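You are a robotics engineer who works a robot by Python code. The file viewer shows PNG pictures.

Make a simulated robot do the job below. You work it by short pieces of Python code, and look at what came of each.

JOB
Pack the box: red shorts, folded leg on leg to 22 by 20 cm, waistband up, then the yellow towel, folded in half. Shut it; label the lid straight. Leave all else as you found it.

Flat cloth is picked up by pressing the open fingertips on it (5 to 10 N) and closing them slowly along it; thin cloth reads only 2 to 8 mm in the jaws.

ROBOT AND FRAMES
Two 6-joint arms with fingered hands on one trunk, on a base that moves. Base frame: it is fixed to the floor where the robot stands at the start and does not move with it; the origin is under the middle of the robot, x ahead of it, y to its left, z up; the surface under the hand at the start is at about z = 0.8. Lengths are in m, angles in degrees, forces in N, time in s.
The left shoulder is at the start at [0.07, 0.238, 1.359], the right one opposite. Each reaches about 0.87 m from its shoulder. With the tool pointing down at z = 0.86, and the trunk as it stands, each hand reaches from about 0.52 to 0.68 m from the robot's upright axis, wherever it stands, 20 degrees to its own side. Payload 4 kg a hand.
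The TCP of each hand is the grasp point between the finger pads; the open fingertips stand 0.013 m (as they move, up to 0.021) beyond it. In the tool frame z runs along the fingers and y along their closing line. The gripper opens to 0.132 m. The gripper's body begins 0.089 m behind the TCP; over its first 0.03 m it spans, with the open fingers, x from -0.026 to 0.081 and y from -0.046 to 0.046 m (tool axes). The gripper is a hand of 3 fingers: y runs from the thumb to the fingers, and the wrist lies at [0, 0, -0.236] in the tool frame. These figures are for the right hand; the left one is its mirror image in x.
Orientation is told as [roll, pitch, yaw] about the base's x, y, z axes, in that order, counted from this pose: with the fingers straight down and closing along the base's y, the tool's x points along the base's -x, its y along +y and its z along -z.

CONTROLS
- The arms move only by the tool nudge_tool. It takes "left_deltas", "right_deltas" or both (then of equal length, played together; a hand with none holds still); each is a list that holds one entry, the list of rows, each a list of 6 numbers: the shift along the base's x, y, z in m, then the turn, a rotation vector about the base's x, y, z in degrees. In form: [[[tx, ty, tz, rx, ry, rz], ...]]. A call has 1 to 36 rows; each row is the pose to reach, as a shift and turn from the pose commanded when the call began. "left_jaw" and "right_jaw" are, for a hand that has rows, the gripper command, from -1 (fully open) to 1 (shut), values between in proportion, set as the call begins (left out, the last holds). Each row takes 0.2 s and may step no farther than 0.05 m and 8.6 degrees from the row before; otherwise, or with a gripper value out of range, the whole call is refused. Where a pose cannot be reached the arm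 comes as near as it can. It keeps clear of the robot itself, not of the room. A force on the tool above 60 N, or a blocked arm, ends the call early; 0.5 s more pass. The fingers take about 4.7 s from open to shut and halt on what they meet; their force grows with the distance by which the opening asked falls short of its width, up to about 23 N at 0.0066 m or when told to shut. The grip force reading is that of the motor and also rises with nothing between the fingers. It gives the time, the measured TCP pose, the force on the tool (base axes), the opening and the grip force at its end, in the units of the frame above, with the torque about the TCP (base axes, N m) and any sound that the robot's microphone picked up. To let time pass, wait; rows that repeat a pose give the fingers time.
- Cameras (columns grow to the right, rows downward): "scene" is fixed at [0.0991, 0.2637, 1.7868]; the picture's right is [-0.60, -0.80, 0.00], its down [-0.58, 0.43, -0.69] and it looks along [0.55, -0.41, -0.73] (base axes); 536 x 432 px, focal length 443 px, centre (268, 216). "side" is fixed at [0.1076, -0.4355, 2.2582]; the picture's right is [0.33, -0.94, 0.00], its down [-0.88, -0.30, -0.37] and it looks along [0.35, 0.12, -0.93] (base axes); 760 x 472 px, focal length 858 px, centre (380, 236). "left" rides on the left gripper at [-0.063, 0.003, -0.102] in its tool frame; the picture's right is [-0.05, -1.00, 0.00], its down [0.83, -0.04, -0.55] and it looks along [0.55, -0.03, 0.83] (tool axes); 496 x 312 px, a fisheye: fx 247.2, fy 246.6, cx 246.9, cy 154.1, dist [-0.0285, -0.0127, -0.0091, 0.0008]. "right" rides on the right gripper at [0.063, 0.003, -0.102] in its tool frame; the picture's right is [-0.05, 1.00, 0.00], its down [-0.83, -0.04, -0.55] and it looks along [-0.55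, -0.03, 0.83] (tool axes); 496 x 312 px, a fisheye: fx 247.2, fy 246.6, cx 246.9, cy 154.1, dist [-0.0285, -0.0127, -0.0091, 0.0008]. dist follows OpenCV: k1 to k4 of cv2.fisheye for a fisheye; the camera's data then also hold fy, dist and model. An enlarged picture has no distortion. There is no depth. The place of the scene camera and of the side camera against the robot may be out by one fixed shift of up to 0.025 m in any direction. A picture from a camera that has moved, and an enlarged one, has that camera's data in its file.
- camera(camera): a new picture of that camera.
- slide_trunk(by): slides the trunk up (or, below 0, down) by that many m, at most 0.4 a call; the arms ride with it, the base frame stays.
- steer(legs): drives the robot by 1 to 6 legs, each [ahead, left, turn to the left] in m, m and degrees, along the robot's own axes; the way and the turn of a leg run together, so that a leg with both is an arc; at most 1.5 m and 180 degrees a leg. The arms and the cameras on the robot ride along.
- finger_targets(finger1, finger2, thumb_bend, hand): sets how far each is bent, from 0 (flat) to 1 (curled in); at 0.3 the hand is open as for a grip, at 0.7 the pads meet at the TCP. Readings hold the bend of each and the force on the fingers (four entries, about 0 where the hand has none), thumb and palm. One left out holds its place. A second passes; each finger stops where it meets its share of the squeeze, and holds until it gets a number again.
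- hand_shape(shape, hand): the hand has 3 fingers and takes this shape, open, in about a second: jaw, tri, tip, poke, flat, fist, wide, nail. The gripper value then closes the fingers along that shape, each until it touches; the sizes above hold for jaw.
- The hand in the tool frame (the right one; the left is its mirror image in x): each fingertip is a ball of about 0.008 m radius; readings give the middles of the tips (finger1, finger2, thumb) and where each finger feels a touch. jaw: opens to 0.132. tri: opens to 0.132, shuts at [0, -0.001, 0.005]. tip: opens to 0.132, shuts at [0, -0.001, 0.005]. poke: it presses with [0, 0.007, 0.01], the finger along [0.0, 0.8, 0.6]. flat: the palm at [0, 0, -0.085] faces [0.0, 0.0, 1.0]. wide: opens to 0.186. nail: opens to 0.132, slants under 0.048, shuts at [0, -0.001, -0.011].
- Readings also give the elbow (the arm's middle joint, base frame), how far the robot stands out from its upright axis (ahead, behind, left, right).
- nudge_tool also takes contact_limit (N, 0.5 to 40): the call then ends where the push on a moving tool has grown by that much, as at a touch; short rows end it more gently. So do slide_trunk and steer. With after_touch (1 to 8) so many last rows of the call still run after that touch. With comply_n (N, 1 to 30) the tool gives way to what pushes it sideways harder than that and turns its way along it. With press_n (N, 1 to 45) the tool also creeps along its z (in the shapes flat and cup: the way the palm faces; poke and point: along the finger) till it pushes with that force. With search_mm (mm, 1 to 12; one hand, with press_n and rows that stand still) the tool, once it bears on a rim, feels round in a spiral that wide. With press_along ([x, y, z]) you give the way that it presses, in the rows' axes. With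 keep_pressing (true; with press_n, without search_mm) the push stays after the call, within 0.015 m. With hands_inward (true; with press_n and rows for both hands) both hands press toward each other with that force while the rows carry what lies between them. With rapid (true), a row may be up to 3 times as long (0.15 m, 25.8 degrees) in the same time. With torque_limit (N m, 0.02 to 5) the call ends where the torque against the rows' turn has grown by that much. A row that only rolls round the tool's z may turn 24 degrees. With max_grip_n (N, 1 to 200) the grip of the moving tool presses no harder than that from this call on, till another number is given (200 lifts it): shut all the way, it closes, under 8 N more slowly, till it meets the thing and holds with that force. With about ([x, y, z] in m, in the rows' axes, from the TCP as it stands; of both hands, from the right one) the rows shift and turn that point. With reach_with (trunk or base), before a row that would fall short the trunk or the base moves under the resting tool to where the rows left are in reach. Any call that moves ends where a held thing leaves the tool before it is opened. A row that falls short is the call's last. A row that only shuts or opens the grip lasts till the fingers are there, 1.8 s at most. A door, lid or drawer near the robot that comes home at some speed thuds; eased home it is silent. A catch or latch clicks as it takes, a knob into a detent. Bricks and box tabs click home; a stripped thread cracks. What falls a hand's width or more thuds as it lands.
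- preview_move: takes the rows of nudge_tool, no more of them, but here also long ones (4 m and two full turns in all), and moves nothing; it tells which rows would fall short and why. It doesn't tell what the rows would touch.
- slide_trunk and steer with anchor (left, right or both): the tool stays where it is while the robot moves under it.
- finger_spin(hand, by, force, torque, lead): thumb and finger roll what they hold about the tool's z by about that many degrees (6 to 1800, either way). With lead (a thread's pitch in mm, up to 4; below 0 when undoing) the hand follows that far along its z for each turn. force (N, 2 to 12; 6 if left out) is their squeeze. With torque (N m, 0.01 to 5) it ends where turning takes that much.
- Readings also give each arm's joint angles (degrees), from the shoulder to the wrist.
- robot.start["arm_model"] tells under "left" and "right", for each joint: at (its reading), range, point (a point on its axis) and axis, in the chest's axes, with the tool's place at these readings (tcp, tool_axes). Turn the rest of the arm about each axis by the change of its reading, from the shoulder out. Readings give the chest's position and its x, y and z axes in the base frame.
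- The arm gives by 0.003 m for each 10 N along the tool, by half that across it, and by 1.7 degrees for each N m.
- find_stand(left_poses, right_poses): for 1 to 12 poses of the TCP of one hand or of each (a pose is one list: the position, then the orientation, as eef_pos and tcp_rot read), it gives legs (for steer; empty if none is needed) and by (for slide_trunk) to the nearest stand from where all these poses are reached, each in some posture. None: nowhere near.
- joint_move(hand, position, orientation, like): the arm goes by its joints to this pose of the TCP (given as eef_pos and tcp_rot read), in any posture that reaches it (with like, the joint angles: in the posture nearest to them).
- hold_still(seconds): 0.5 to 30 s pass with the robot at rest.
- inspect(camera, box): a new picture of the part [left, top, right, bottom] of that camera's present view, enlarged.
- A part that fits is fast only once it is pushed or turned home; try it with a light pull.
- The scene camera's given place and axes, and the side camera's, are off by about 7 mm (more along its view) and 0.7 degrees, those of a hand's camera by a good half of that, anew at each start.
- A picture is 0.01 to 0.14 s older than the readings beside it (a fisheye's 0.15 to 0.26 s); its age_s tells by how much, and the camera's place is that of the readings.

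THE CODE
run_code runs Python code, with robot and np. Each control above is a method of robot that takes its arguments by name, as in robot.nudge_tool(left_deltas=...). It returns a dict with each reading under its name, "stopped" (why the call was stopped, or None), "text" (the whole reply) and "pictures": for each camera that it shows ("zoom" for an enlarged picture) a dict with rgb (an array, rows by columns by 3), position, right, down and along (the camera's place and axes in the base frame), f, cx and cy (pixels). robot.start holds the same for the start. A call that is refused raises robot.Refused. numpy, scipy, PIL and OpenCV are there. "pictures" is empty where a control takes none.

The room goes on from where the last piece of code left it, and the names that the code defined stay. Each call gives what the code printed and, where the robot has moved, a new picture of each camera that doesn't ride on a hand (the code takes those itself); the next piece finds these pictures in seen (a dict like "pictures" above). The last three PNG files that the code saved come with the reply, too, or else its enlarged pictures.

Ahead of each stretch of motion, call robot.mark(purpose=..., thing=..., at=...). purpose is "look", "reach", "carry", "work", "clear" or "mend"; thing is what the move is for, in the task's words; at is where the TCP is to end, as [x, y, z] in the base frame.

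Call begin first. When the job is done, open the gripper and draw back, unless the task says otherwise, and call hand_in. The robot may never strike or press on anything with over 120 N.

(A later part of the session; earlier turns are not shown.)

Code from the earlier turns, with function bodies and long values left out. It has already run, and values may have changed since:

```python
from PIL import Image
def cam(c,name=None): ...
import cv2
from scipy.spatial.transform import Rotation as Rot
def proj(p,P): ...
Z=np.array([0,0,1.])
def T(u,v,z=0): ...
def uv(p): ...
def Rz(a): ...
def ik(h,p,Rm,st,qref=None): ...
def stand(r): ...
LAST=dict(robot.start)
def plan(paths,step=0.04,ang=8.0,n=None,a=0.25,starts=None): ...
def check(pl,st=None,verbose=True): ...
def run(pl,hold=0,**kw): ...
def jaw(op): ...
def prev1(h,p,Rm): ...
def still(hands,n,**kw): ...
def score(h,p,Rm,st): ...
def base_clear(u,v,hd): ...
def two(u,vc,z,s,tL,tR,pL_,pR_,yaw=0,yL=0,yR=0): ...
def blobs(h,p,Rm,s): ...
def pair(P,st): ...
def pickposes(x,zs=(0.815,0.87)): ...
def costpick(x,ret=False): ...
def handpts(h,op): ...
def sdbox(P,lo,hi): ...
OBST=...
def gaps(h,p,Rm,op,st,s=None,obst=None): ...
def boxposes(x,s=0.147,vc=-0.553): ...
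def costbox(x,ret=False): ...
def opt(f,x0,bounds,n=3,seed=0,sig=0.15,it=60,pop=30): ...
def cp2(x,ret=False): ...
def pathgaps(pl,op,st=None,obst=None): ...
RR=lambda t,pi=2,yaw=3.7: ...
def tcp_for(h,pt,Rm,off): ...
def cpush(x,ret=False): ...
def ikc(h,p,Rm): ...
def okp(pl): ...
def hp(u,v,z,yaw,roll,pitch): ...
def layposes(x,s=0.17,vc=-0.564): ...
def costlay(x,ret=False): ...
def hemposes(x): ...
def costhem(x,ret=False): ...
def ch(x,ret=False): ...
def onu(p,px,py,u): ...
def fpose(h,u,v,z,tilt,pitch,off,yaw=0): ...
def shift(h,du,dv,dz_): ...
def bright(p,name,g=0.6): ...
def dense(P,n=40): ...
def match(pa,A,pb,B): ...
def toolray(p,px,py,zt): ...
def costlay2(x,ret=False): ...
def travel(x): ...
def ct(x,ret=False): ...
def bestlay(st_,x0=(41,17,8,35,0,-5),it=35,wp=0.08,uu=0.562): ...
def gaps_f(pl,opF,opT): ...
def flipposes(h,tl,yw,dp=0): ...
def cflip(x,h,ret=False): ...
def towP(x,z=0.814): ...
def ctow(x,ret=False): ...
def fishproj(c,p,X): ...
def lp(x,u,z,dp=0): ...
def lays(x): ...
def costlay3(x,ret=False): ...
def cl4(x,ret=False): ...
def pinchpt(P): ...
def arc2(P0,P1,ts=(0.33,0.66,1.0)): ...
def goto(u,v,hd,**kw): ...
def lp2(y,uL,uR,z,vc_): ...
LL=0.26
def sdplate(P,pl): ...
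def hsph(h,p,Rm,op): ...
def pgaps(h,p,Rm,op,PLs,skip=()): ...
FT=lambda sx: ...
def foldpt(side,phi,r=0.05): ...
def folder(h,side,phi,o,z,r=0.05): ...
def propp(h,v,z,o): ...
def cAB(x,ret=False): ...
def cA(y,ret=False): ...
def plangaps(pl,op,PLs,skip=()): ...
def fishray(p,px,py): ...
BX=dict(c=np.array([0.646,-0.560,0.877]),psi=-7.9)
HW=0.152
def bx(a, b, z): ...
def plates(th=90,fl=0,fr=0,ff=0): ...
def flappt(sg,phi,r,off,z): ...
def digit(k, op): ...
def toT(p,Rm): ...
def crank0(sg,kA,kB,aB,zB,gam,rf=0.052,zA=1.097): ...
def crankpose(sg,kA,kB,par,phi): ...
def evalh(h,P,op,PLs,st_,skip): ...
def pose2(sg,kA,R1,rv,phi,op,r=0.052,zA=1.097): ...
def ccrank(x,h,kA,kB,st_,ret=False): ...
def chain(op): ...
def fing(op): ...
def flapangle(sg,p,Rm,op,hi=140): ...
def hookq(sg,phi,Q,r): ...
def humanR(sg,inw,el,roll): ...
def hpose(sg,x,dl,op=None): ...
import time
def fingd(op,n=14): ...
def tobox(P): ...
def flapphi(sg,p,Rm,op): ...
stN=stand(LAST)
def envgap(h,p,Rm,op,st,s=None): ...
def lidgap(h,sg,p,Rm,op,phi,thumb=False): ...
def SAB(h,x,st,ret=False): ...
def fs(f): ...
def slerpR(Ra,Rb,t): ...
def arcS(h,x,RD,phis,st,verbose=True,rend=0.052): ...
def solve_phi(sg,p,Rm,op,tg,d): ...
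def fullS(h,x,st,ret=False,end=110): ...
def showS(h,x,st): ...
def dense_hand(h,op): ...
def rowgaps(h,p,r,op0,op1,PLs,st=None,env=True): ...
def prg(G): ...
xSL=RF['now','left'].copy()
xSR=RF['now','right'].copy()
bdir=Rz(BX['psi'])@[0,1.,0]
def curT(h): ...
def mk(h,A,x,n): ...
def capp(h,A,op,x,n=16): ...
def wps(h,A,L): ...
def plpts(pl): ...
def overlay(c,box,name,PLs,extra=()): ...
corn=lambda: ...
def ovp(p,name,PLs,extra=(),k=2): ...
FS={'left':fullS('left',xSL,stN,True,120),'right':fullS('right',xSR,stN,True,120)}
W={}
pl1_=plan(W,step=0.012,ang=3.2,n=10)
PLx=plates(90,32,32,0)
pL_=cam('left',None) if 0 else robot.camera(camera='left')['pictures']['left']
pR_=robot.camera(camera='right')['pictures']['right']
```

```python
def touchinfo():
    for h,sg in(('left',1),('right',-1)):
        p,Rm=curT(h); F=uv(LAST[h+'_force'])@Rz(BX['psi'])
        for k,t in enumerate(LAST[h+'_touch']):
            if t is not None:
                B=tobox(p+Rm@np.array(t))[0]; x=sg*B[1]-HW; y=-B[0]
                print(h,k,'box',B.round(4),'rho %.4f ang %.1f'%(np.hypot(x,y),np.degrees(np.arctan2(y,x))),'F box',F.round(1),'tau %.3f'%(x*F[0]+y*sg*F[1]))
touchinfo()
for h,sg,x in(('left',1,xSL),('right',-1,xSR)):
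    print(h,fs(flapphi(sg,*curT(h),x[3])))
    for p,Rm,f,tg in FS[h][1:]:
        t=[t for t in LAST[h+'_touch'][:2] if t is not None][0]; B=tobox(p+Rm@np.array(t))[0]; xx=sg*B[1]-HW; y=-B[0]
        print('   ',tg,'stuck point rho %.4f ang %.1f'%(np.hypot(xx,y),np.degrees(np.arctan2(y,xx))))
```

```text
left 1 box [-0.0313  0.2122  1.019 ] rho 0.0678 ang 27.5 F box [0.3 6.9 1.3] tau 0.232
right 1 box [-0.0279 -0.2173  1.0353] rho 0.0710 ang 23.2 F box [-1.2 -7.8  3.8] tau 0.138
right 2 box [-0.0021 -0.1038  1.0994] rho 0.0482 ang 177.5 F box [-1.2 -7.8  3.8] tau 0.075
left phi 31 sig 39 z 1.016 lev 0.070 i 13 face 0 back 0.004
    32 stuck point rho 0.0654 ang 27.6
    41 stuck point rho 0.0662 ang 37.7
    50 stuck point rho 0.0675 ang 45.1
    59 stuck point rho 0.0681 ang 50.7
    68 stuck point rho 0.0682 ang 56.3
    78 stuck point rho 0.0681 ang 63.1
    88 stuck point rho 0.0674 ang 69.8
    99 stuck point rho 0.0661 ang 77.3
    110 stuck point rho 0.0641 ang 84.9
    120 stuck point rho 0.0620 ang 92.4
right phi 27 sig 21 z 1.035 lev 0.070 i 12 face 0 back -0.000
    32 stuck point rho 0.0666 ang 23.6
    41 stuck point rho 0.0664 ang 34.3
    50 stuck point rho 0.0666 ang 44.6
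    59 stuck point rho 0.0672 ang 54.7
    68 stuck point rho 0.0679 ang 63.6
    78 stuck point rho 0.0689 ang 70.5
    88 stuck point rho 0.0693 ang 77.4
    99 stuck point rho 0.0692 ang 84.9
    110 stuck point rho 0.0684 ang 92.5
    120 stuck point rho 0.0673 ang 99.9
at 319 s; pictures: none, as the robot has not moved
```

```python
W={h:[toT(p,Rm) for p,Rm,f,tg in FS[h][2:7]] for h in FS}
pl2_=plan(W,step=0.008,ang=3.0,n=10); assert check(pl2_)
run(pl2_,contact_limit=18); touchinfo()
def views(PLx,box=[360,130,720,460]):
    global pL_,pR_
    overlay('side',box,'a.png',PLx,corn()); pL_=robot.camera(camera='left')['pictures']['left']; pR_=robot.camera(camera='right')['pictures']['right']
    ovp(pL_,'l.png',PLx,corn()); ovp(pR_,'r.png',PLx,corn())
views(plates(90,78,78,0))
```

```text
plan left rows 10 margin 9 maxdq 2 v range -0.24 -0.04 bad [] qend [ -6.  -1. 127.  13. -61. 148.] elbow [ 0.3  -0.04  1.04]
 plan right rows 10 margin 12 maxdq 3 v range -0.73 -0.48 bad [] qend [ 25.  -5.  81.  50. -56.  63.] elbow [ 0.12 -0.48  1.08]
t=321.9 stopped=None base [ 0.1006 -0.1664  1.3611] hd -42.8
  left uvz [ 0.6346 -0.4067  1.0678] yaw,roll,pitch [ 37.7 -47.1 -47.4] F [0.8 7.2 0.1] open 0.111 grip 0.0 ff [0.1, 6.1, 0.0, 0.0, 1.4, 0.0] q [-6.2, -1.5, 0.0, 127.4, 12.3, -60.1, 148.1]
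  right uvz [ 0.5839 -0.6704  1.0658] yaw,roll,pitch [151.6   3.1 -71.7] F [-0.3 -3.6  2.1] open 0.1051 grip 0.0 ff [0.0, 3.5, 0.0, 0.0, 0.0, 0.1] q [24.7, -5.2, 0.0, 81.1, 49.6, -56.1, 63.9]
   left joints allow a turn about the tool's z of: [320.0, -20.0] | right joints allow a turn about the tool's z of: [100.0, -230.0]
left 1 box [-0.0432  0.1681  1.0082] rho 0.0461 ang 69.6 F box [-0.2  7.2  0.1] tau 0.309
left 2 box [-0.0159  0.1031  1.1244] rho 0.0515 ang 162.0 F box [-0.2  7.2  0.1] tau 0.123
right 1 box [-0.0484 -0.1636  1.0269] rho 0.0498 ang 76.5 F box [ 0.2 -3.6  2.1] tau 0.176
at 322 s; pictures: scene, side, a.png, l.png, r.png
```

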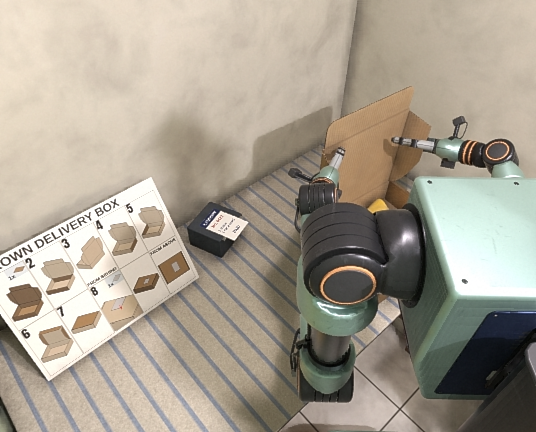

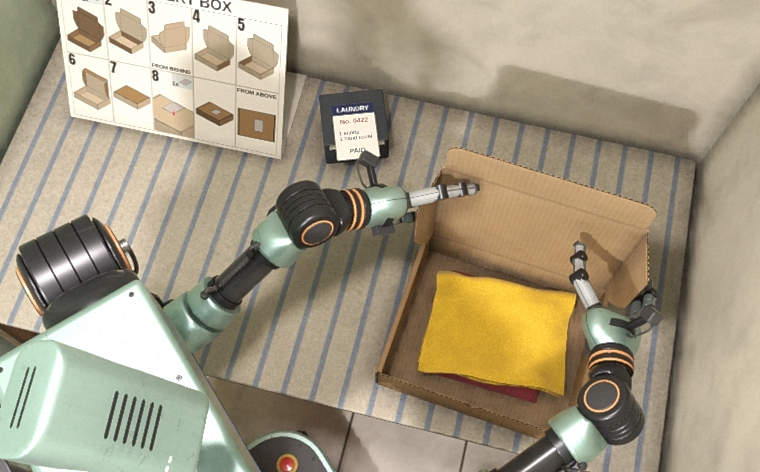

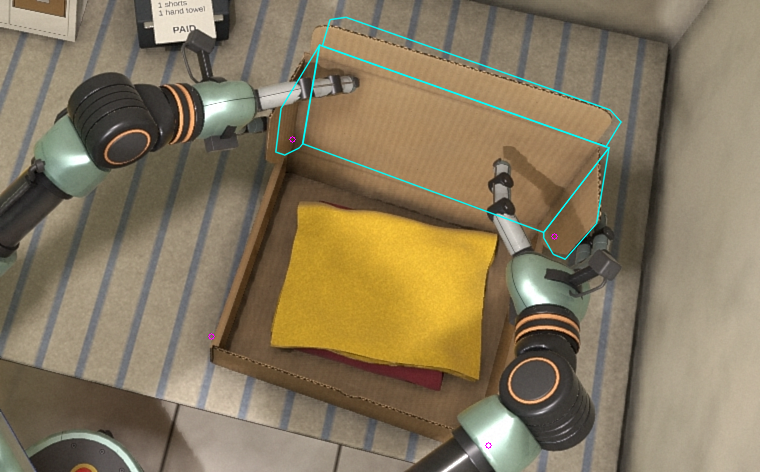

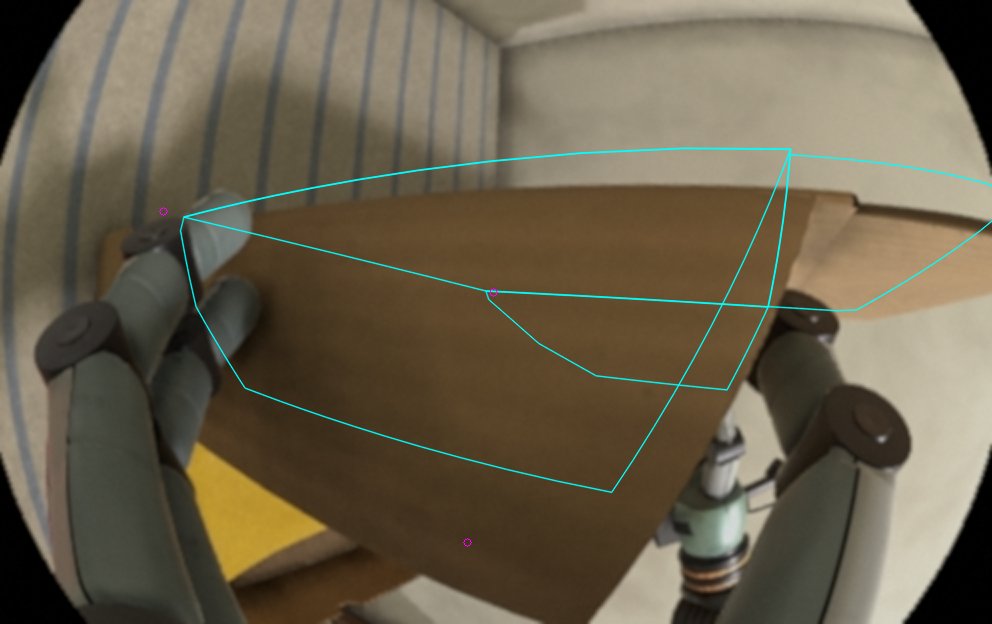

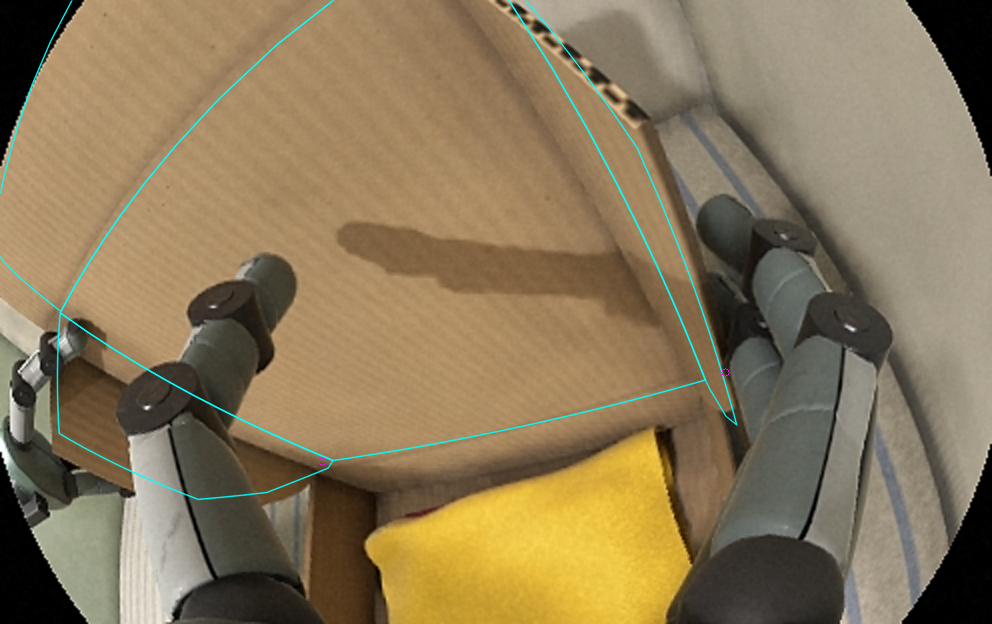

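```python
BX={'c':np.array([0.6445,-0.5515,0.877]),'psi':-5.0}
PLx=plates(90,76,84,0)
overlay('side',[360,130,720,460],'a.png',PLx,corn()); overlay('scene',[280,70,460,230],'b.png',PLx,corn()); ovp(pR_,'r.png',PLx,corn()); touchinfo()
```

```text
left 1 box [-0.0323  0.1642  1.0082] rho 0.0345 ang 69.3 F box [0.2 7.2 0.1] tau 0.235
left 2 box [-0.0083  0.0979  1.1244] rho 0.0547 ang 171.3 F box [0.2 7.2 0.1] tau 0.049
right 1 box [-0.0542 -0.1668  1.0269] rho 0.0562 ang 74.7 F box [-0.  -3.6  2.1] tau 0.195
at 322 s; pictures: a.png, b.png, r.png
```

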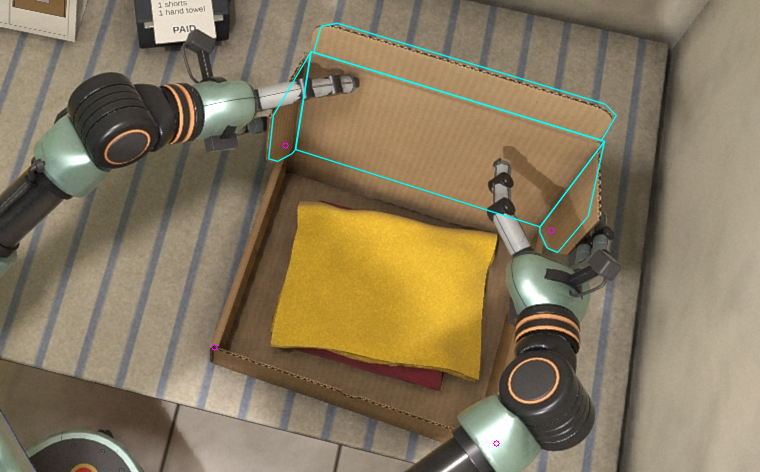

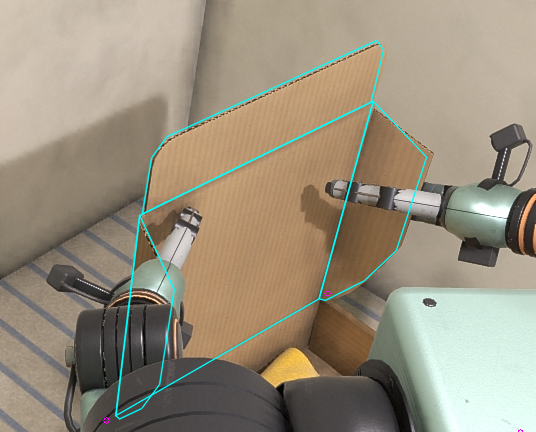

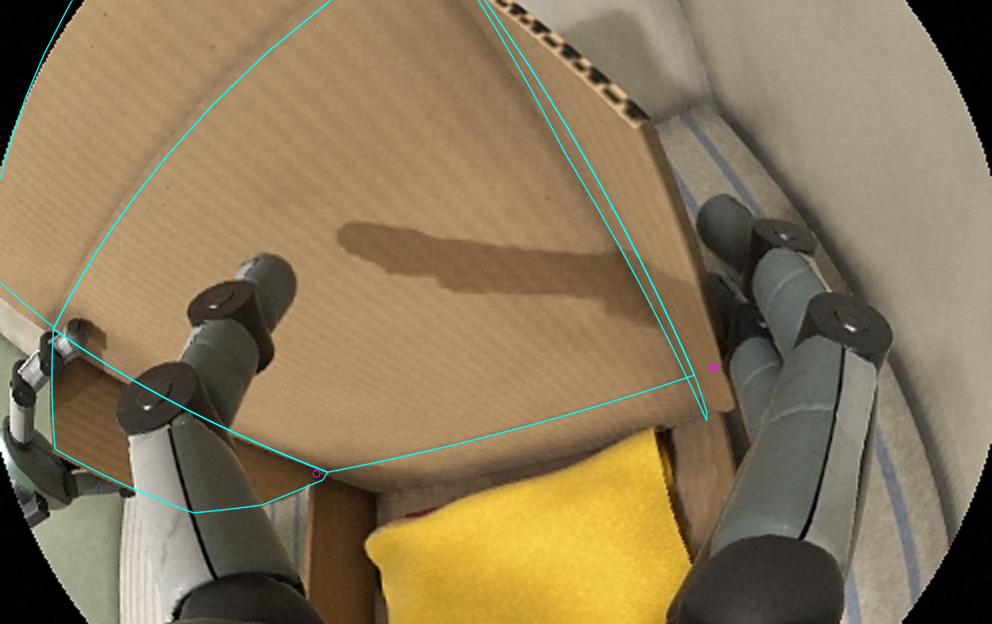

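```python
BX={'c':np.array([0.643,-0.5505,0.877]),'psi':-5.3}; bdir=Rz(BX['psi'])@[0,1.,0]; adir=Rz(BX['psi'])@[1.,0,0]
touchinfo(); W={}; WT={}
for h,sg,x,RD in(('left',1,xSL,humanR(1,55,25,-74)),('right',-1,xSR,None)):
    p,Rm=curT(h); tq=np.array(LAST[h+'_fingertips'][1]); c=p+Rm@tq; B=tobox(c)[0]; xx=sg*B[1]-HW; y=-B[0]; rho=np.hypot(xx,y)
    ph0=np.degrees(np.arctan2(y,xx)+np.arcsin(0.0095/rho)); lev=np.sqrt(rho**2-0.0095**2); print(h,'phi0 %.1f lev %.4f'%(ph0,lev)); WT[h]=[]
    RD=Rm if RD is None else RD
    for t in(0.25,0.5,0.75,1):
        ph=ph0+(103-ph0)*t; Rn=slerpR(Rm,RD,t); q=flappt(sg,ph,lev-0.006*np.radians(ph-ph0),0.0095,c[2]-0.005*min(1,2*t)); pn=q-Rn@tq; WT[h].append((pn,Rn))
        P,r=hsph(h,*toT(pn,Rn),x[3]); PLs=plates(90,ph,ph); d=sdplate(P,PLs['fL' if sg>0 else 'fR'])-r; d2=sdplate(P,PLs['lid'])-r
        print('   ',pn.round(4),'%.0f'%ph,'flap-thumb %.4f flap-body %.4f lid %.4f'%(d[12:18].min(),d[18:].min(),d2.min()),'sc %.0f'%score(h,*toT(pn,Rn),stand(LAST)),fs(flapphi(sg,pn,Rn,x[3])))
    W[h]=[toT(*w) for w in WT[h]]
```

```text
left 1 box [-0.0316  0.1632  1.0082] rho 0.0335 ang 70.5 F box [0.2 7.2 0.1] tau 0.229
left 2 box [-0.0072  0.097   1.1244] rho 0.0555 ang 172.5 F box [0.2 7.2 0.1] tau 0.043
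right 1 box [-0.0518 -0.1679  1.0269] rho 0.0542 ang 72.9 F box [ 0.  -3.6  2.1] tau 0.187
left phi0 76.6 lev 0.0337
    [ 0.6329 -0.4095  1.0657] 83 flap-thumb 0.0174 flap-body 0.0250 lid 0.0090 sc 17 phi 86 sig 4 z 1.006 lev 0.033 i 0 face 1 back -0.012
    [ 0.6316 -0.4124  1.0635] 90 flap-thumb 0.0171 flap-body 0.0298 lid 0.0105 sc 18 phi 93 sig -3 z 1.004 lev 0.032 i 0 face 1 back -0.013
    [ 0.6308 -0.4153  1.0639] 96 flap-thumb 0.0178 flap-body 0.0359 lid 0.0105 sc 19 phi 99 sig -9 z 1.004 lev 0.032 i 0 face 1 back -0.013
    [ 0.6304 -0.4182  1.0642] 103 flap-thumb 0.0162 flap-body 0.0418 lid 0.0074 sc 19 phi 106 sig -16 z 1.004 lev 0.032 i 0 face 1 back -0.012
right phi0 76.9 lev 0.0525
    [ 0.583  -0.6646  1.0633] 83 flap-thumb 0.0754 flap-body 0.0455 lid 0.0336 sc 9 phi 84 sig 6 z 1.024 lev 0.051 i 0 face 1 back -0.042
    [ 0.5828 -0.6587  1.0608] 90 flap-thumb 0.0738 flap-body 0.0445 lid 0.0343 sc 8 phi 91 sig -1 z 1.021 lev 0.051 i 0 face 1 back -0.043
    [ 0.5833 -0.6529  1.0608] 96 flap-thumb 0.0723 flap-body 0.0452 lid 0.0344 sc 6 phi 97 sig -7 z 1.021 lev 0.050 i 0 face 1 back -0.043
    [ 0.5844 -0.6473  1.0608] 103 flap-thumb 0.0711 flap-body 0.0461 lid 0.0333 sc 4 phi 104 sig -14 z 1.021 lev 0.049 i 0 face 1 back -0.042
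at 322 s; pictures: none, as the robot has not moved
```

```python
pl3_=plan(W,step=0.005,ang=2.0,n=6); assert check(pl3_)
run(pl3_,contact_limit=14); touchinfo()
PLx=plates(90,100,100,0)
overlay('side',[360,130,720,460],'a.png',PLx,corn()); overlay('scene',[280,70,460,230],'b.png',PLx,corn());
```

```text
plan left rows 7 margin 17 maxdq 1 v range -0.23 -0.03 bad [] qend [ -6.   1. 125.  19. -56. 146.] elbow [ 0.31 -0.03  1.04]
 plan right rows 7 margin 4 maxdq 1 v range -0.68 -0.45 bad [] qend [ 22.  -8.  84.  47. -56.  64.] elbow [ 0.13 -0.45  1.08]
t=323.8 stopped=None base [ 0.1001 -0.1667  1.3611] hd -42.8
  left uvz [ 0.6293 -0.4185  1.0646] yaw,roll,pitch [ 37.8 -51.5 -46.6] F [0.6 6.3 1.4] open 0.1098 grip 0.1 ff [0.1, 4.9, 0.0, 0.0, 0.0, 0.0] q [-6.2, 0.3, 0.0, 125.3, 18.6, -56.7, 146.7]
  right uvz [ 0.584  -0.648   1.0606] yaw,roll,pitch [151.5   2.9 -71.6] F [-1.8 -3.6  2. ] open 0.1055 grip 0.0 ff [0.1, 3.8, 0.0, 0.1, 0.0, 0.0] q [21.7, -8.0, 0.0, 84.2, 46.4, -56.1, 64.3]
   left joints allow a turn about the tool's z of: [310.0, -20.0] | right joints allow a turn about the tool's z of: [100.0, -230.0]
left 1 box [-0.0314  0.1469  1.0049] rho 0.0318 ang 99.2 F box [0.1 6.3 1.4] tau 0.197
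right 1 box [-0.0497 -0.1435  1.0213] rho 0.0504 ang 99.7 F box [-1.5 -3.7  2. ] tau 0.197
at 324 s; pictures: scene, side, a.png, b.png
```

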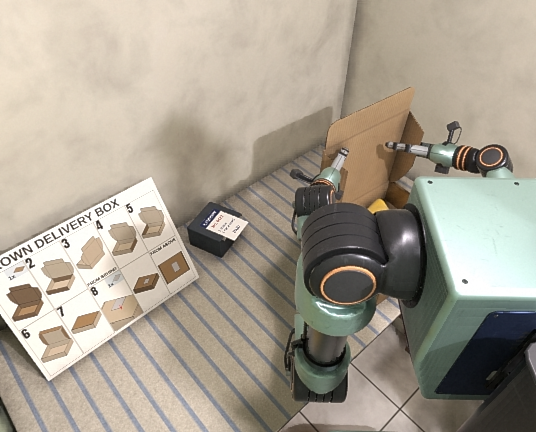

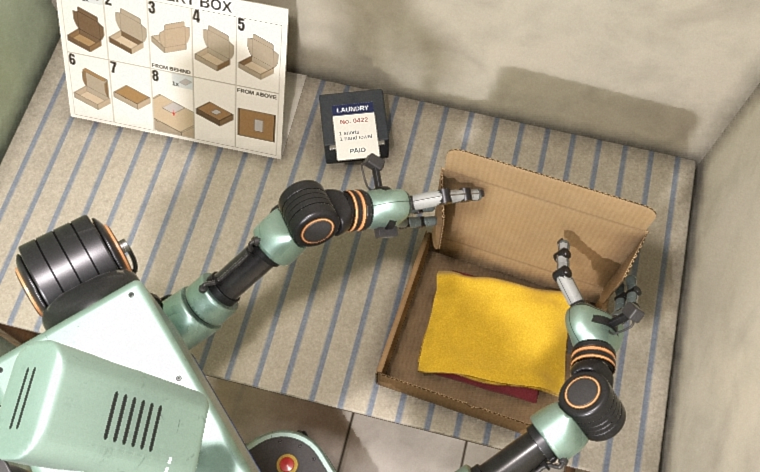

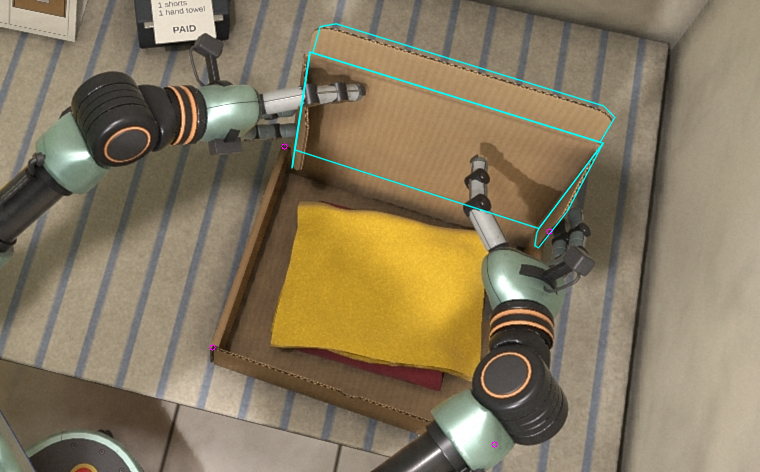

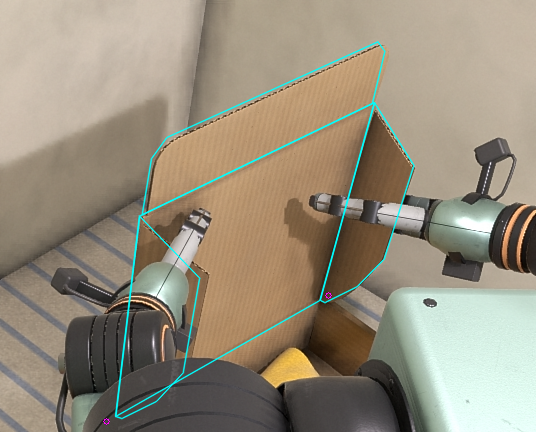

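```python
def lidax(th):
    Rb=Rz(BX['psi']); t=np.radians(th); return Rb@np.array([-np.cos(t),0,np.sin(t)]),Rb@np.array([-np.sin(t),0,-np.cos(t)]),Rb@np.array([0,1.,0])
def lidpt(th,s,n_,b): e,n,vv=lidax(th); return BX['c']+e*s+n*n_+vv*b
def fpt(th,phi,r,off,b):
    a=np.radians(phi); return lidpt(th,LL+r*np.cos(a)+off*np.sin(a),r*np.sin(a)-off*np.cos(a),b)
def frontphi(p,Rm,op,th=90):
    Q,r=fingd(op); D=Q@Rm.T+p-BX['c']; e,n,vv=lidax(th); x=D@e-LL; y=D@n; b=D@vv; rho=np.hypot(x,y); al=np.arctan2(y,x); al=np.where(al<-2,al+2*np.pi,al); R=r+0.0015; L=0.073
    face=rho<=np.hypot(L,R); edge=~face&(rho<L+R)
    ph=np.where(face,al+np.arcsin(np.clip(R/rho,0,1)),np.where(edge,al+np.arccos(np.clip((L*L+rho*rho-R*R)/(2*L*rho),-1,1)),-9-(rho-L-R)*100))
    i=int(np.argmax(ph)); f=ph[i]; lev=np.sqrt(max(rho[i]**2-R[i]**2,0)) if face[i] else L
    nn=np.array([lev*np.cos(f)-x[i],lev*np.sin(f)-y[i]]); rad=np.degrees(np.arctan2(lev*np.sin(f),LL+lev*np.cos(f)))
    return dict(phi=np.degrees(f),sig=np.degrees(np.arctan2(nn[1],-nn[0]))+rad,z=b[i],lev=lev,i=i%27,face=bool(face[i]),q=Q[i],tipback=float(max(-y[0],-y[27])))
OB3={k:v for k,v in OBST.items() if k in('table','disp','rwall','lwall','sidetab','sheet')}
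WALLS={'front':((-0.265,-0.165,0.8),(-0.261,0.165,0.878)),'lw':((-0.265,0.155,0.8),(0,0.165,0.878)),'rw':((-0.265,-0.165,0.8),(0,-0.155,0.878)),'bw':((-0.002,-0.165,0.8),(0.002,0.165,0.878))}
def allgaps(h,p,Rm,op,PLs,st,s=None):
    "table-frame pose; per obstacle (gap of fingers, gap of thumb, gap of the rest)"
    H=handpts(h,op); P=H[:,:3]@Rm.T+p; r=H[:,3]; B=tobox(P); out={}
    for k,v in PLs.items(): d=sdplate(P,v)-r; out[k]=(d[[0,1,2,3,6,7,8,9]].min(),d[12],d[[4,5,10,11]+list(range(13,len(r)))].min())
    for k,v in WALLS.items(): d=sdbox(B,*v)-r; out[k]=(d[[0,1,2,3,6,7,8,9]].min(),d[12],d[[4,5,10,11]+list(range(13,len(r)))].min())
    out['env']=(min(gaps(h,*toT(p,Rm),op,st,s,OB3).values()),)*3
    return out
def mingap(G,skip=()):
    L=[(v[j],k,j) for k,v in G.items() for j in range(3) if (k,j) not in skip]; return min(L)
def fullF(x,st,ret=False,h='right'):
    op,bT,sT=x[:3]; Rs_=[humanR(-1,*x[3+3*k:6+3*k]) for k in range(3)]; Tp=lidpt(90,sT,0.0098,bT); c=0; out=[]
    for Rm,tg in((Rs_[0],-4),(Rs_[1],30)):
        p=Tp-Rm@digit(2,op); f=frontphi(p,Rm,op); g=mingap(allgaps(h,p,Rm,op,plates(90,88,80,max(tg,0)),st),(('lid',1),('fF',0)))
        c+=abs(f['phi']-tg)*0.5+max(0,6-score(h,*toT(p,Rm),st))+max(0,0.007-g[0])*1500+max(0,abs(f['z'])-0.11)*1000
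        c+=max(0,0.02-f['tipback'])*1000+max(0,30-f['sig'])*0.3 if tg<0 else max(0,f['sig']-28)*0.3+max(0,6-f['i'])
        out.append((p,Rm,f,tg))
    if f['phi']<0: return out if ret else c+200
    c+=0.05*np.degrees(Rot.from_matrix(Rs_[1]@Rs_[0].T).magnitude()+Rot.from_matrix(Rs_[2]@Rs_[1].T).magnitude())+abs(bT)*20; ph=30
    for tg in(40,50,60,70,80,90,100):
        Rn=slerpR(Rs_[1],Rs_[2],(tg-30)/70); p=p+Rm@f['q']+fpt(90,tg,f['lev'],0.01,0)-fpt(90,ph,f['lev'],0.01,0)-Rn@f['q']; Rm=Rn; d=fpt(90,tg,0,-1,0)-fpt(90,tg,0,0,0)
        for _ in range(4):
            f=frontphi(p,Rm,op)
            if f['phi']<-100: p=p+d*0.004; continue
            e=np.radians(tg-f['phi'])*f['lev']*(1 if f['face'] else 0.6); p=p+d*np.clip(e,-0.01,0.01)
            if abs(e)<2e-4: break
        f=frontphi(p,Rm,op); ph=tg
        if f['phi']<0: return out if ret else c+200
        c+=max(0,f['sig']-30)*0.25+(abs(f['lev']-0.056)*150 if f['face'] else max(0,5-f['i'])*0.5)
        if tg in(60,100): c+=max(0,6-score(h,*toT(p,Rm),st))*0.7+max(0,0.007-mingap(allgaps(h,p,Rm,op,plates(90,88,80,tg),st),(('fF',0),))[0])*1000
        out.append((p.copy(),Rm,f,tg))
    return out if ret else c
def showF(x,st,h='right'):
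    for p,Rm,f,tg in fullF(x,st,True):
        s=ik(h,*toT(p,Rm),st); g=mingap(allgaps(h,p,Rm,x[0],plates(90,88,80,max(tg,0)),st),(('lid',1),('fF',0)) if tg<35 else (('fF',0),))
        print('   ',p.round(3),fs(f),'sc %.0f'%score(h,*toT(p,Rm),st),'gap %.3f %s %d'%g,s['q'].round(0) if s else None)
stN=stand(LAST); t0=time.time()
bF=[(0.08,0.132),(-0.12,0.0),(0.17,0.252)]+[(0,60),(-25,50),(55,125)]*3
y,xF=opt(lambda x:fullF(x,stN),[0.105,-0.09,0.23,25,15,90,25,-3,90,20,0,90],bF,sig=0.07,it=45,pop=26); print(round(y,1),xF.round(3),time.time()-t0); showF(xF,stN)
```

```text
4.9 [  0.097  -0.096   0.216  16.568  27.436  88.06   19.789  -0.646  96.572  25.418 -19.187  82.328] 12.201353788375854
    [ 0.647 -0.643  1.145] phi -4 sig 31 z -0.082 lev 0.073 i 18 face 0 back 0.045 sc 8 gap 0.007 fF 2 [ 43. -12.  71.  37. -71. -46.]
    [ 0.618 -0.64   1.149] phi 30 sig 22 z -0.078 lev 0.073 i 9 face 0 back -0.010 sc 12 gap 0.009 lid 2 [ 32.  -6.  71.  77. -56. -81.]
    [ 0.608 -0.636  1.143] phi 40 sig 23 z -0.077 lev 0.073 i 8 face 0 back -0.022 sc 13 gap 0.008 lid 1 [ 30.  -5.  71.  82. -57. -83.]
    [ 0.6   -0.632  1.134] phi 50 sig 24 z -0.076 lev 0.073 i 7 face 0 back -0.033 sc 14 gap 0.015 lid 1 [ 28.  -4.  70.  88. -57. -86.]
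    [ 0.593 -0.628  1.124] phi 60 sig 25 z -0.076 lev 0.073 i 6 face 0 back -0.041 sc 14 gap 0.021 lid 1 [ 27.  -4.  68. -87.  58.  91.]
    [ 0.588 -0.624  1.113] phi 70 sig 26 z -0.075 lev 0.073 i 5 face 0 back -0.048 sc 14 gap 0.023 fF 2 [ 27.  -4.  64. -81.  60.  87.]
    [ 0.585 -0.62   1.102] phi 80 sig 19 z -0.101 lev 0.073 i 11 face 0 back -0.053 sc 15 gap 0.023 fF 2 [ 27.  -4.  60. -76.  62.  83.]
    [ 0.583 -0.617  1.092] phi 90 sig 12 z -0.092 lev 0.056 i 0 face 1 back -0.056 sc 15 gap 0.024 fF 2 [ 28.  -4.  54. -71.  64.  79.]
    [ 0.584 -0.614  1.084] phi 100 sig 2 z -0.092 lev 0.056 i 0 face 1 back -0.057 sc 15 gap 0.025 fF 2 [ 30.  -4.  48. -67.  67.  75.]
at 324 s; pictures: none, as the robot has not moved
```

```python
oF=fullF(xF,stN,True); opF=xF[0]; pA_,RA_=oF[0][:2]
pR0,RR0=curT('right'); th0=pR0+RR0@digit(2,0.105); print('thumb now',tobox(th0).round(3))
def byth(t,Rm,op=0.1): return (t-Rm@digit(2,op),Rm)
AF=(pA_-adir*0.005+Z*0.003,RA_)
WR=[(pR0-bdir*0.016,RR0),byth(bx(-0.04,-0.085,1.095),humanR(-1,15,17,-5)),byth(bx(-0.04,-0.09,1.10),humanR(-1,16,15,45)),byth(bx(-0.034,-0.095,1.11),humanR(-1,17,13,82)),byth(bx(-0.02,-0.096,1.106),humanR(-1,16.6,21,88)),AF]
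pL0,RL0=curT('left')
WL=[(pL0+bdir*0.014-adir*0.001,RL0),(pL0+bdir*0.045+Z*0.018-adir*0.008,RL0),(pL0+bdir*0.115+Z*0.022-adir*0.005,RL0)]
plR=plan({'right':[toT(*w) for w in WR],'left':[toT(*w) for w in WL]},step=0.03,ang=8,n=16); check(plR)
def rg2(h,pl,op0,op1,PLs):
    p,r,_=pl[h]; out=[]
    for i in range(len(p)):
        op=op0+np.clip(op1-op0,-0.0056*(i+1),0.0056*(i+1)); Rm=Rz(-5)@r[i].as_matrix(); H,rr=dense_hand(h,op); P=H@Rm.T+uv(p[i])
        g={k:float((sdplate(P,v)-rr).min()) for k,v in PLs.items()}; g.update({k:float((sdbox(tobox(P),*v)-rr).min()) for k,v in WALLS.items()}); g.update(gaps(h,p[i],r[i].as_matrix(),op,stand(LAST),None,OB3))
        k=min(g,key=g.get); out.append((k,g[k]))
    prg(out)
for fl,fr in((88,80),(78,70)): rg2('right',plR,0.105,opF,plates(91,fl,fr,0)); rg2('left',plR,0.11,0.11,plates(91,fl,fr,0))
```

```text
thumb now [[-0.044 -0.048  1.088]]
 plan right rows 23 margin 5 maxdq 8 v range -0.73 -0.46 bad [] qend [ 42. -11.  73.  37. -72. -45.] elbow [ 0.2  -0.5   1.15]
 plan left rows 23 margin -6 maxdq 121 v range -0.23 0.14 bad [15, 16] qend [-53. 127. 137. 143.  56. 124.] elbow [0.61 0.03 1.45]
fR:-9 fR:-9 fR:-7 fR:3 fR:14 fR:25 fR:30 fR:29 fR:26 fR:21 fF:17 fF:9 fF:1 fF:-6 fF:-4 fF:-5 fF:-4 fF:1 fF:-1 fF:1 fF:2 fF:1 fF:0
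fL:-9 fL:-8 fL:-5 fL:-1 fL:4 fL:10 fL:14 fL:13 fL:11 fL:8 fL:4 fL:3 fL:5 fL:9 fL:15 fL:21 fL:27 fL:34 fL:39 fL:44 fL:47 fL:49 fL:50
fR:-6 fR:-10 fR:-6 fR:-6 fR:6 fR:18 fR:25 fR:26 fR:23 fR:20 fF:17 fF:9 fF:1 fF:-6 fF:-4 fF:-5 fF:-4 fF:1 fF:-1 fF:1 fF:2 fF:1 fF:0
fL:-10 fL:-8 fL:-8 fL:-8 fL:-3 fL:3 fL:8 fL:13 fL:15 fL:12 fL:7 fL:4 fL:4 fL:6 fL:11 fL:16 fL:23 fL:29 fL:34 fL:39 fL:42 fL:44 fL:44
at 324 s; pictures: none, as the robot has not moved
```

```python
AF=(pA_-adir*0.004+Z*0.006,RA_)
WR=[(pR0-bdir*0.018,RR0),byth(bx(-0.044,-0.088,1.095),humanR(-1,15,17,-5)),byth(bx(-0.052,-0.09,1.105),humanR(-1,16,14,45)),byth(bx(-0.046,-0.095,1.121),humanR(-1,17,13,82)),byth(bx(-0.024,-0.096,1.112),humanR(-1,16.6,21,88)),AF]
SBL=(np.array([0.655,-0.30,1.085]),humanR(1,66,48,-85))
WL=[(pL0+bdir*0.017-adir*0.001+Z*0.004,RL0),(pL0+bdir*0.04+Z*0.026-adir*0.003,slerpR(RL0,SBL[1],0.15)),(np.array([0.638,-0.335,1.10]),slerpR(RL0,SBL[1],0.65)),SBL]
plR=plan({'right':[toT(*w) for w in WR],'left':[toT(*w) for w in WL]},step=0.03,ang=8,n=16); check(plR)
for fl,fr in((88,80),(78,70)): rg2('right',plR,0.105,opF,plates(91,fl,fr,0)); rg2('left',plR,0.11,0.11,plates(91,fl,fr,0))
```

```text
plan right rows 24 margin 5 maxdq 8 v range -0.73 -0.46 bad [] qend [ 43. -11.  73.  37. -72. -45.] elbow [ 0.2  -0.5   1.15]
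 plan left rows 24 margin -7 maxdq 4 v range -0.23 0.13 bad [13, 14, 15, 16, 17, 18, 19, 20, 21, 22, 23] qend [ -2.  53. 129.  55. -68. 179.] elbow [0.5  0.13 1.17]
fR:-9 fR:-9 fR:-7 fR:3 fR:14 fR:24 fR:31 fR:32 fR:29 fR:24 fR:24 fF:19 fF:12 fF:8 fF:8 fF:8 fF:9 fF:15 fF:16 fF:4 fF:4 fF:4 fF:4 fF:3
fL:-9 fL:-8 fL:-5 fL:-1 fL:5 fL:11 fL:16 fL:17 fL:16 fL:13 fL:10 fL:7 fL:6 fL:8 fL:11 fL:15 fL:19 fL:24 fL:29 fL:33 fL:37 fL:39 fL:41 fL:41
fR:-6 fR:-10 fR:-5 fR:-7 fR:5 fR:17 fR:25 fR:27 fR:24 fR:21 fR:22 fF:19 fF:12 fF:8 fF:8 fF:8 fF:9 fF:15 fF:16 fF:4 fF:4 fF:4 fF:4 fF:3
fL:-10 fL:-8 fL:-8 fL:-7 fL:-2 fL:3 fL:9 fL:14 fF:18 fL:16 fL:12 fL:8 fL:6 fL:7 fL:9 fL:13 fL:17 fL:22 fL:27 fL:32 fL:35 fL:38 fL:39 fL:40
at 324 s; pictures: none, as the robot has not moved
```

```python
SBL=(np.array([0.655,-0.30,1.085]),humanR(1,64,46,-64))
WL=[(pL0+bdir*0.017-adir*0.001+Z*0.004,RL0),(pL0+bdir*0.04+Z*0.028-adir*0.003,slerpR(RL0,SBL[1],0.15)),(np.array([0.636,-0.335,1.104]),slerpR(RL0,SBL[1],0.65)),SBL]
plR=plan({'right':[toT(*w) for w in WR],'left':[toT(*w) for w in WL]},step=0.03,ang=8,n=16); ok=check(plR)
rg2('left',plR,0.11,0.11,plates(91,88,80,0))
if ok:
    robot.mark(purpose='reach',thing='front flap of the lid',at=T(*AF[0]).tolist())
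    run(plR,right_jaw=jaw(opF))
    PLx=plates(91,88,80,0)
    overlay('side',[360,130,720,460],'a.png',PLx,corn()); overlay('scene',[280,70,460,230],'b.png',PLx,corn()); pR_=robot.camera(camera='right')['pictures']['right']; ovp(pR_,'r.png',PLx,corn())
```

```text
plan right rows 24 margin 5 maxdq 8 v range -0.73 -0.46 bad [] qend [ 43. -11.  73.  37. -72. -45.] elbow [ 0.2  -0.5   1.15]
 plan left rows 24 margin 7 maxdq 4 v range -0.23 0.14 bad [] qend [ -5.  55. 130.  53. -64. 161.] elbow [0.5  0.14 1.17]
fL:-9 fL:-8 fL:-5 fL:-0 fL:5 fL:11 fL:17 fL:19 fL:18 fL:16 fL:14 fL:12 fL:12 fL:13 fL:15 fL:17 fL:20 fL:23 fL:26 fL:29 fL:32 fL:35 fL:36 fL:36
t=329.1 stopped=None base [ 0.1017 -0.167   1.3611] hd -42.8
  right uvz [ 0.6443 -0.6409  1.15  ] yaw,roll,pitch [-86.7   9.9 -61.8] F [-0.1  0.3  0.5] open 0.0969 grip 0.1 ff [0.0, 0.1, 0.0, 0.1, 0.1, 0.0] q [42.2, -11.9, 0.0, 73.7, 36.0, -72.4, -44.6]
  left uvz [ 0.6564 -0.3022  1.0842] yaw,roll,pitch [  2.  -41.4 -18.9] F [-0.3  0.5 -0.2] open 0.1104 grip 0.0 ff [0.0, 0.1, 0.0, 0.1, 0.0, 0.0] q [-6.0, 56.3, 0.0, 130.2, 53.7, -61.5, 162.4]
   left joints allow a turn about the tool's z of: [330.0, -10.0] | right joints allow a turn about the tool's z of: [210.0, -120.0]
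at 329 s; pictures: scene, side, a.png, b.png, r.png
```

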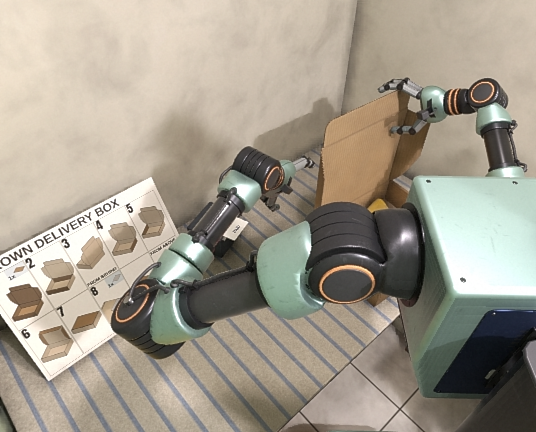

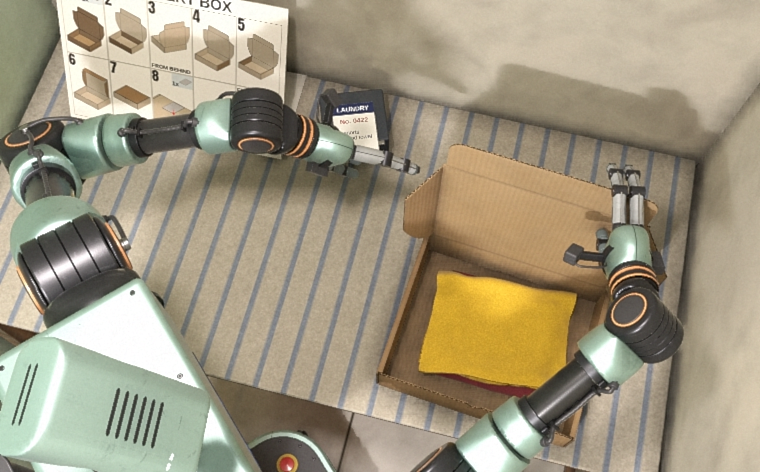

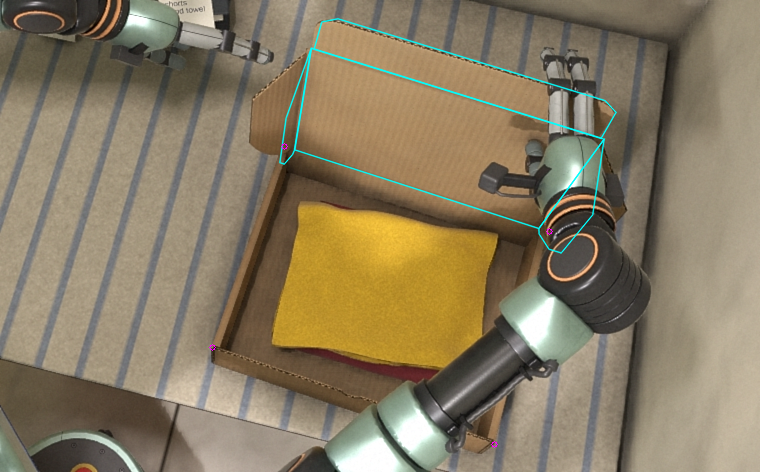

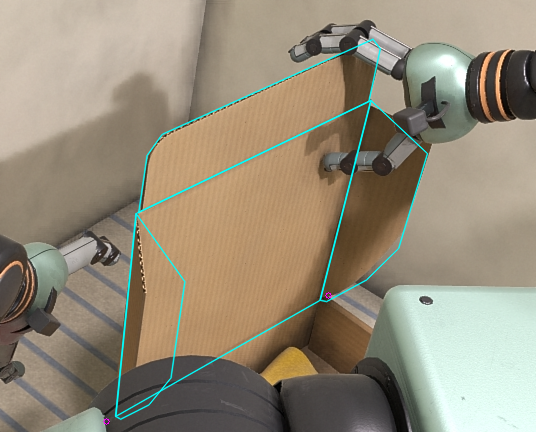

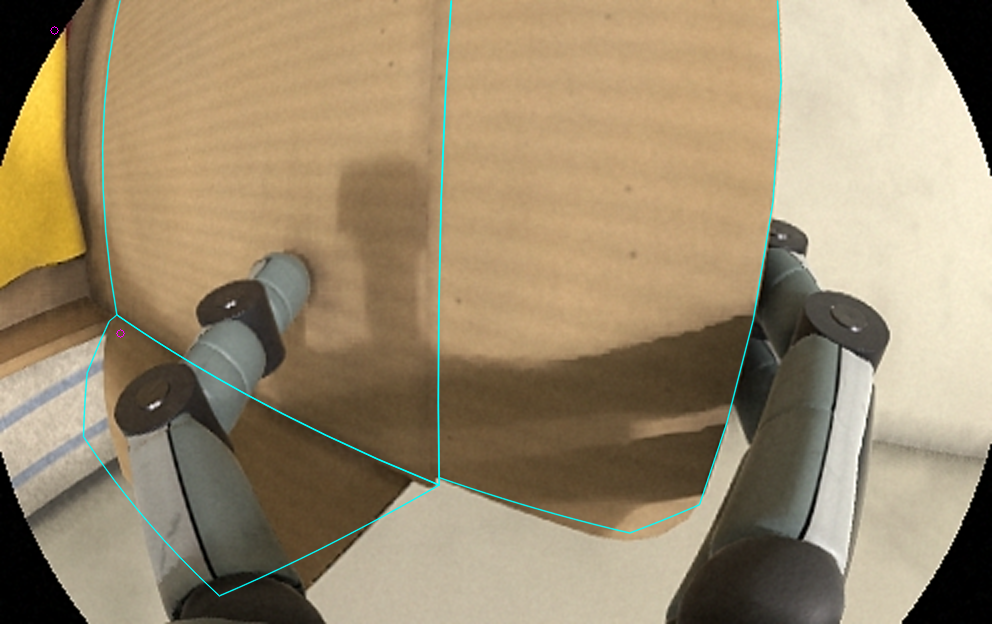

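```python
PLx=plates(91,57,52,0)
overlay('side',[390,130,510,250],'a.png',PLx,corn()); overlay('side',[570,160,700,290],'b.png',PLx,corn()); ovp(pR_,'r.png',PLx,corn())
```

```text
at 329 s; pictures: a.png, b.png, r.png
```

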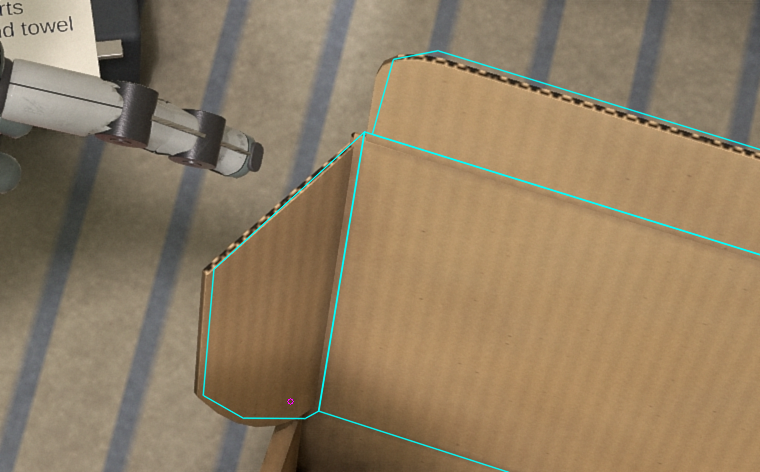

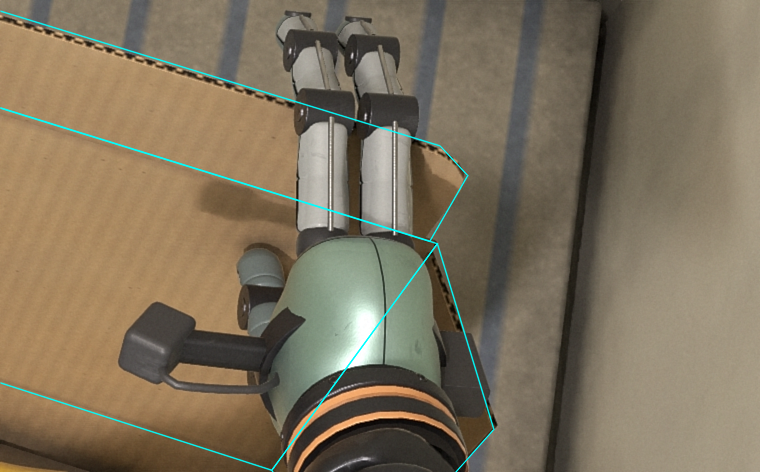

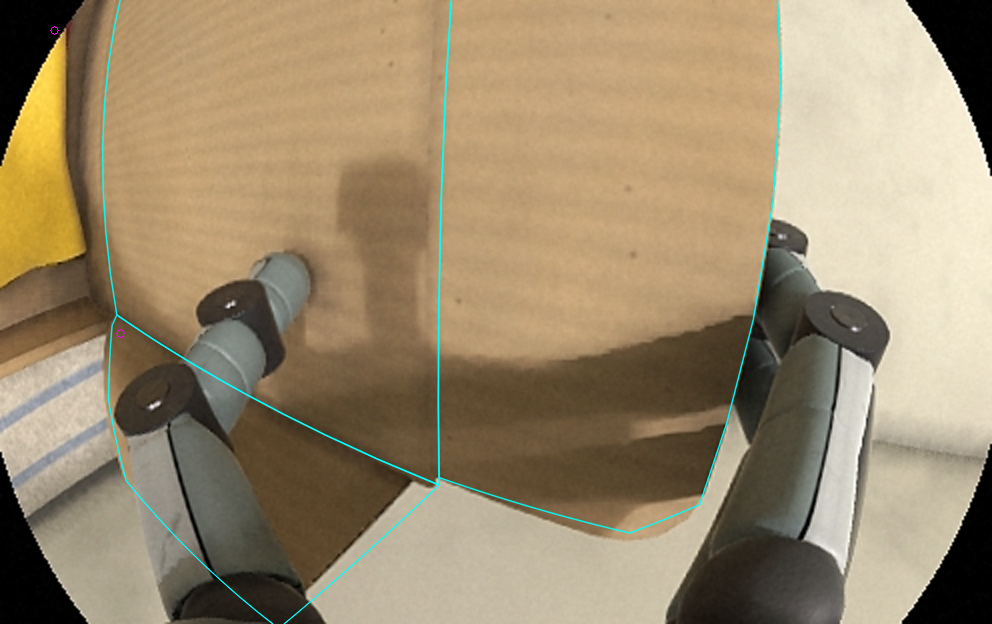

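```python
BX={'c':np.array([0.6432,-0.5495,0.877]),'psi':-5.3}
oF=fullF(xF,stN,True); (pA_,RA_,*_),(pB_,RB_,*_)=oF[:2]; Tp=pA_+RA_@digit(2,opF); W=[]
for t in(0.12,0.3,0.55,0.78,1):
    Rm=slerpR(RA_,RB_,t); p=Tp-Rm@digit(2,opF); W.append(toT(p,Rm)); print(t,p.round(3),fs(frontphi(p,Rm,opF)))
plF=plan({'right':W},step=0.012,ang=3.6,n=10); assert check(plF)
robot.mark(purpose='work',thing='fold the front flap of the lid inward',at=T(0.60,-0.63,1.07).tolist())
run(plF,contact_limit=22)
def touchF(th=90,h='right'):
    p,Rm=curT(h); F=uv(LAST[h+'_force']); e,n,vv=lidax(th)
    for k,t in enumerate(LAST[h+'_touch']):
        if t is not None:
            D=p+Rm@np.array(t)-BX['c']; x=D@e-LL; y=D@n
            print(h,k,np.round(t,4),'s %.4f n %.4f b %.3f rho %.4f ang %.1f'%(D@e,y,D@vv,np.hypot(x,y),np.degrees(np.arctan2(y,x))),'F(e,n,b)',np.round([F@e,F@n,F@vv],1),'tau %.3f'%(y*(F@e)-x*(F@n)))
touchF()
PLx=plates(90,56,52,30)
overlay('scene',[280,70,460,230],'b.png',PLx,corn()); pR_=robot.camera(camera='right')['pictures']['right']; ovp(pR_,'r.png',PLx,corn())
```

```text
0.12 [ 0.644 -0.641  1.147] phi 1 sig 23 z -0.082 lev 0.073 i 18 face 0 back 0.039
0.3 [ 0.639 -0.641  1.148] phi 7 sig 19 z -0.081 lev 0.073 i 17 face 0 back 0.029
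0.55 [ 0.632 -0.64   1.149] phi 15 sig 16 z -0.080 lev 0.073 i 15 face 0 back 0.016
0.78 [ 0.625 -0.64   1.15 ] phi 23 sig 32 z -0.078 lev 0.073 i 11 face 0 back 0.002
1 [ 0.618 -0.639  1.149] phi 30 sig 22 z -0.078 lev 0.073 i 9 face 0 back -0.010
 plan right rows 12 margin 8 maxdq 5 v range -0.70 -0.49 bad [] qend [ 31.  -6.  72.  77. -56. -81.] elbow [ 0.15 -0.49  1.1 ]
t=332.0 stopped=None base [ 0.1002 -0.1657  1.3611] hd -42.8
  right uvz [ 0.6174 -0.6389  1.1525] yaw,roll,pitch [-83.7  14.3 -89.8] F [-1.5  1.   5.8] open 0.0899 grip 1.7 ff [3.3, 0.6, 0.1, 0.1, 5.0, 0.1] q [31.1, -5.8, 0.0, 73.3, 74.9, -56.7, -78.6]
   right joints allow a turn about the tool's z of: [250.0, -90.0]
right 0 [ 0.0131  0.0541 -0.0057] s 0.3279 n 0.0290 b -0.076 rho 0.0738 ang 23.1 F(e,n,b) [5.8 1.6 0.9] tau 0.059
right 1 [-0.0113  0.0499 -0.0143] s 0.3264 n 0.0288 b -0.102 rho 0.0724 ang 23.5 F(e,n,b) [5.8 1.6 0.9] tau 0.061
right 2 [-0.0047 -0.055   0.014 ] s 0.2213 n 0.0009 b -0.097 rho 0.0387 ang 178.7 F(e,n,b) [5.8 1.6 0.9] tau 0.067
at 332 s; pictures: scene, side, b.png, r.png
```

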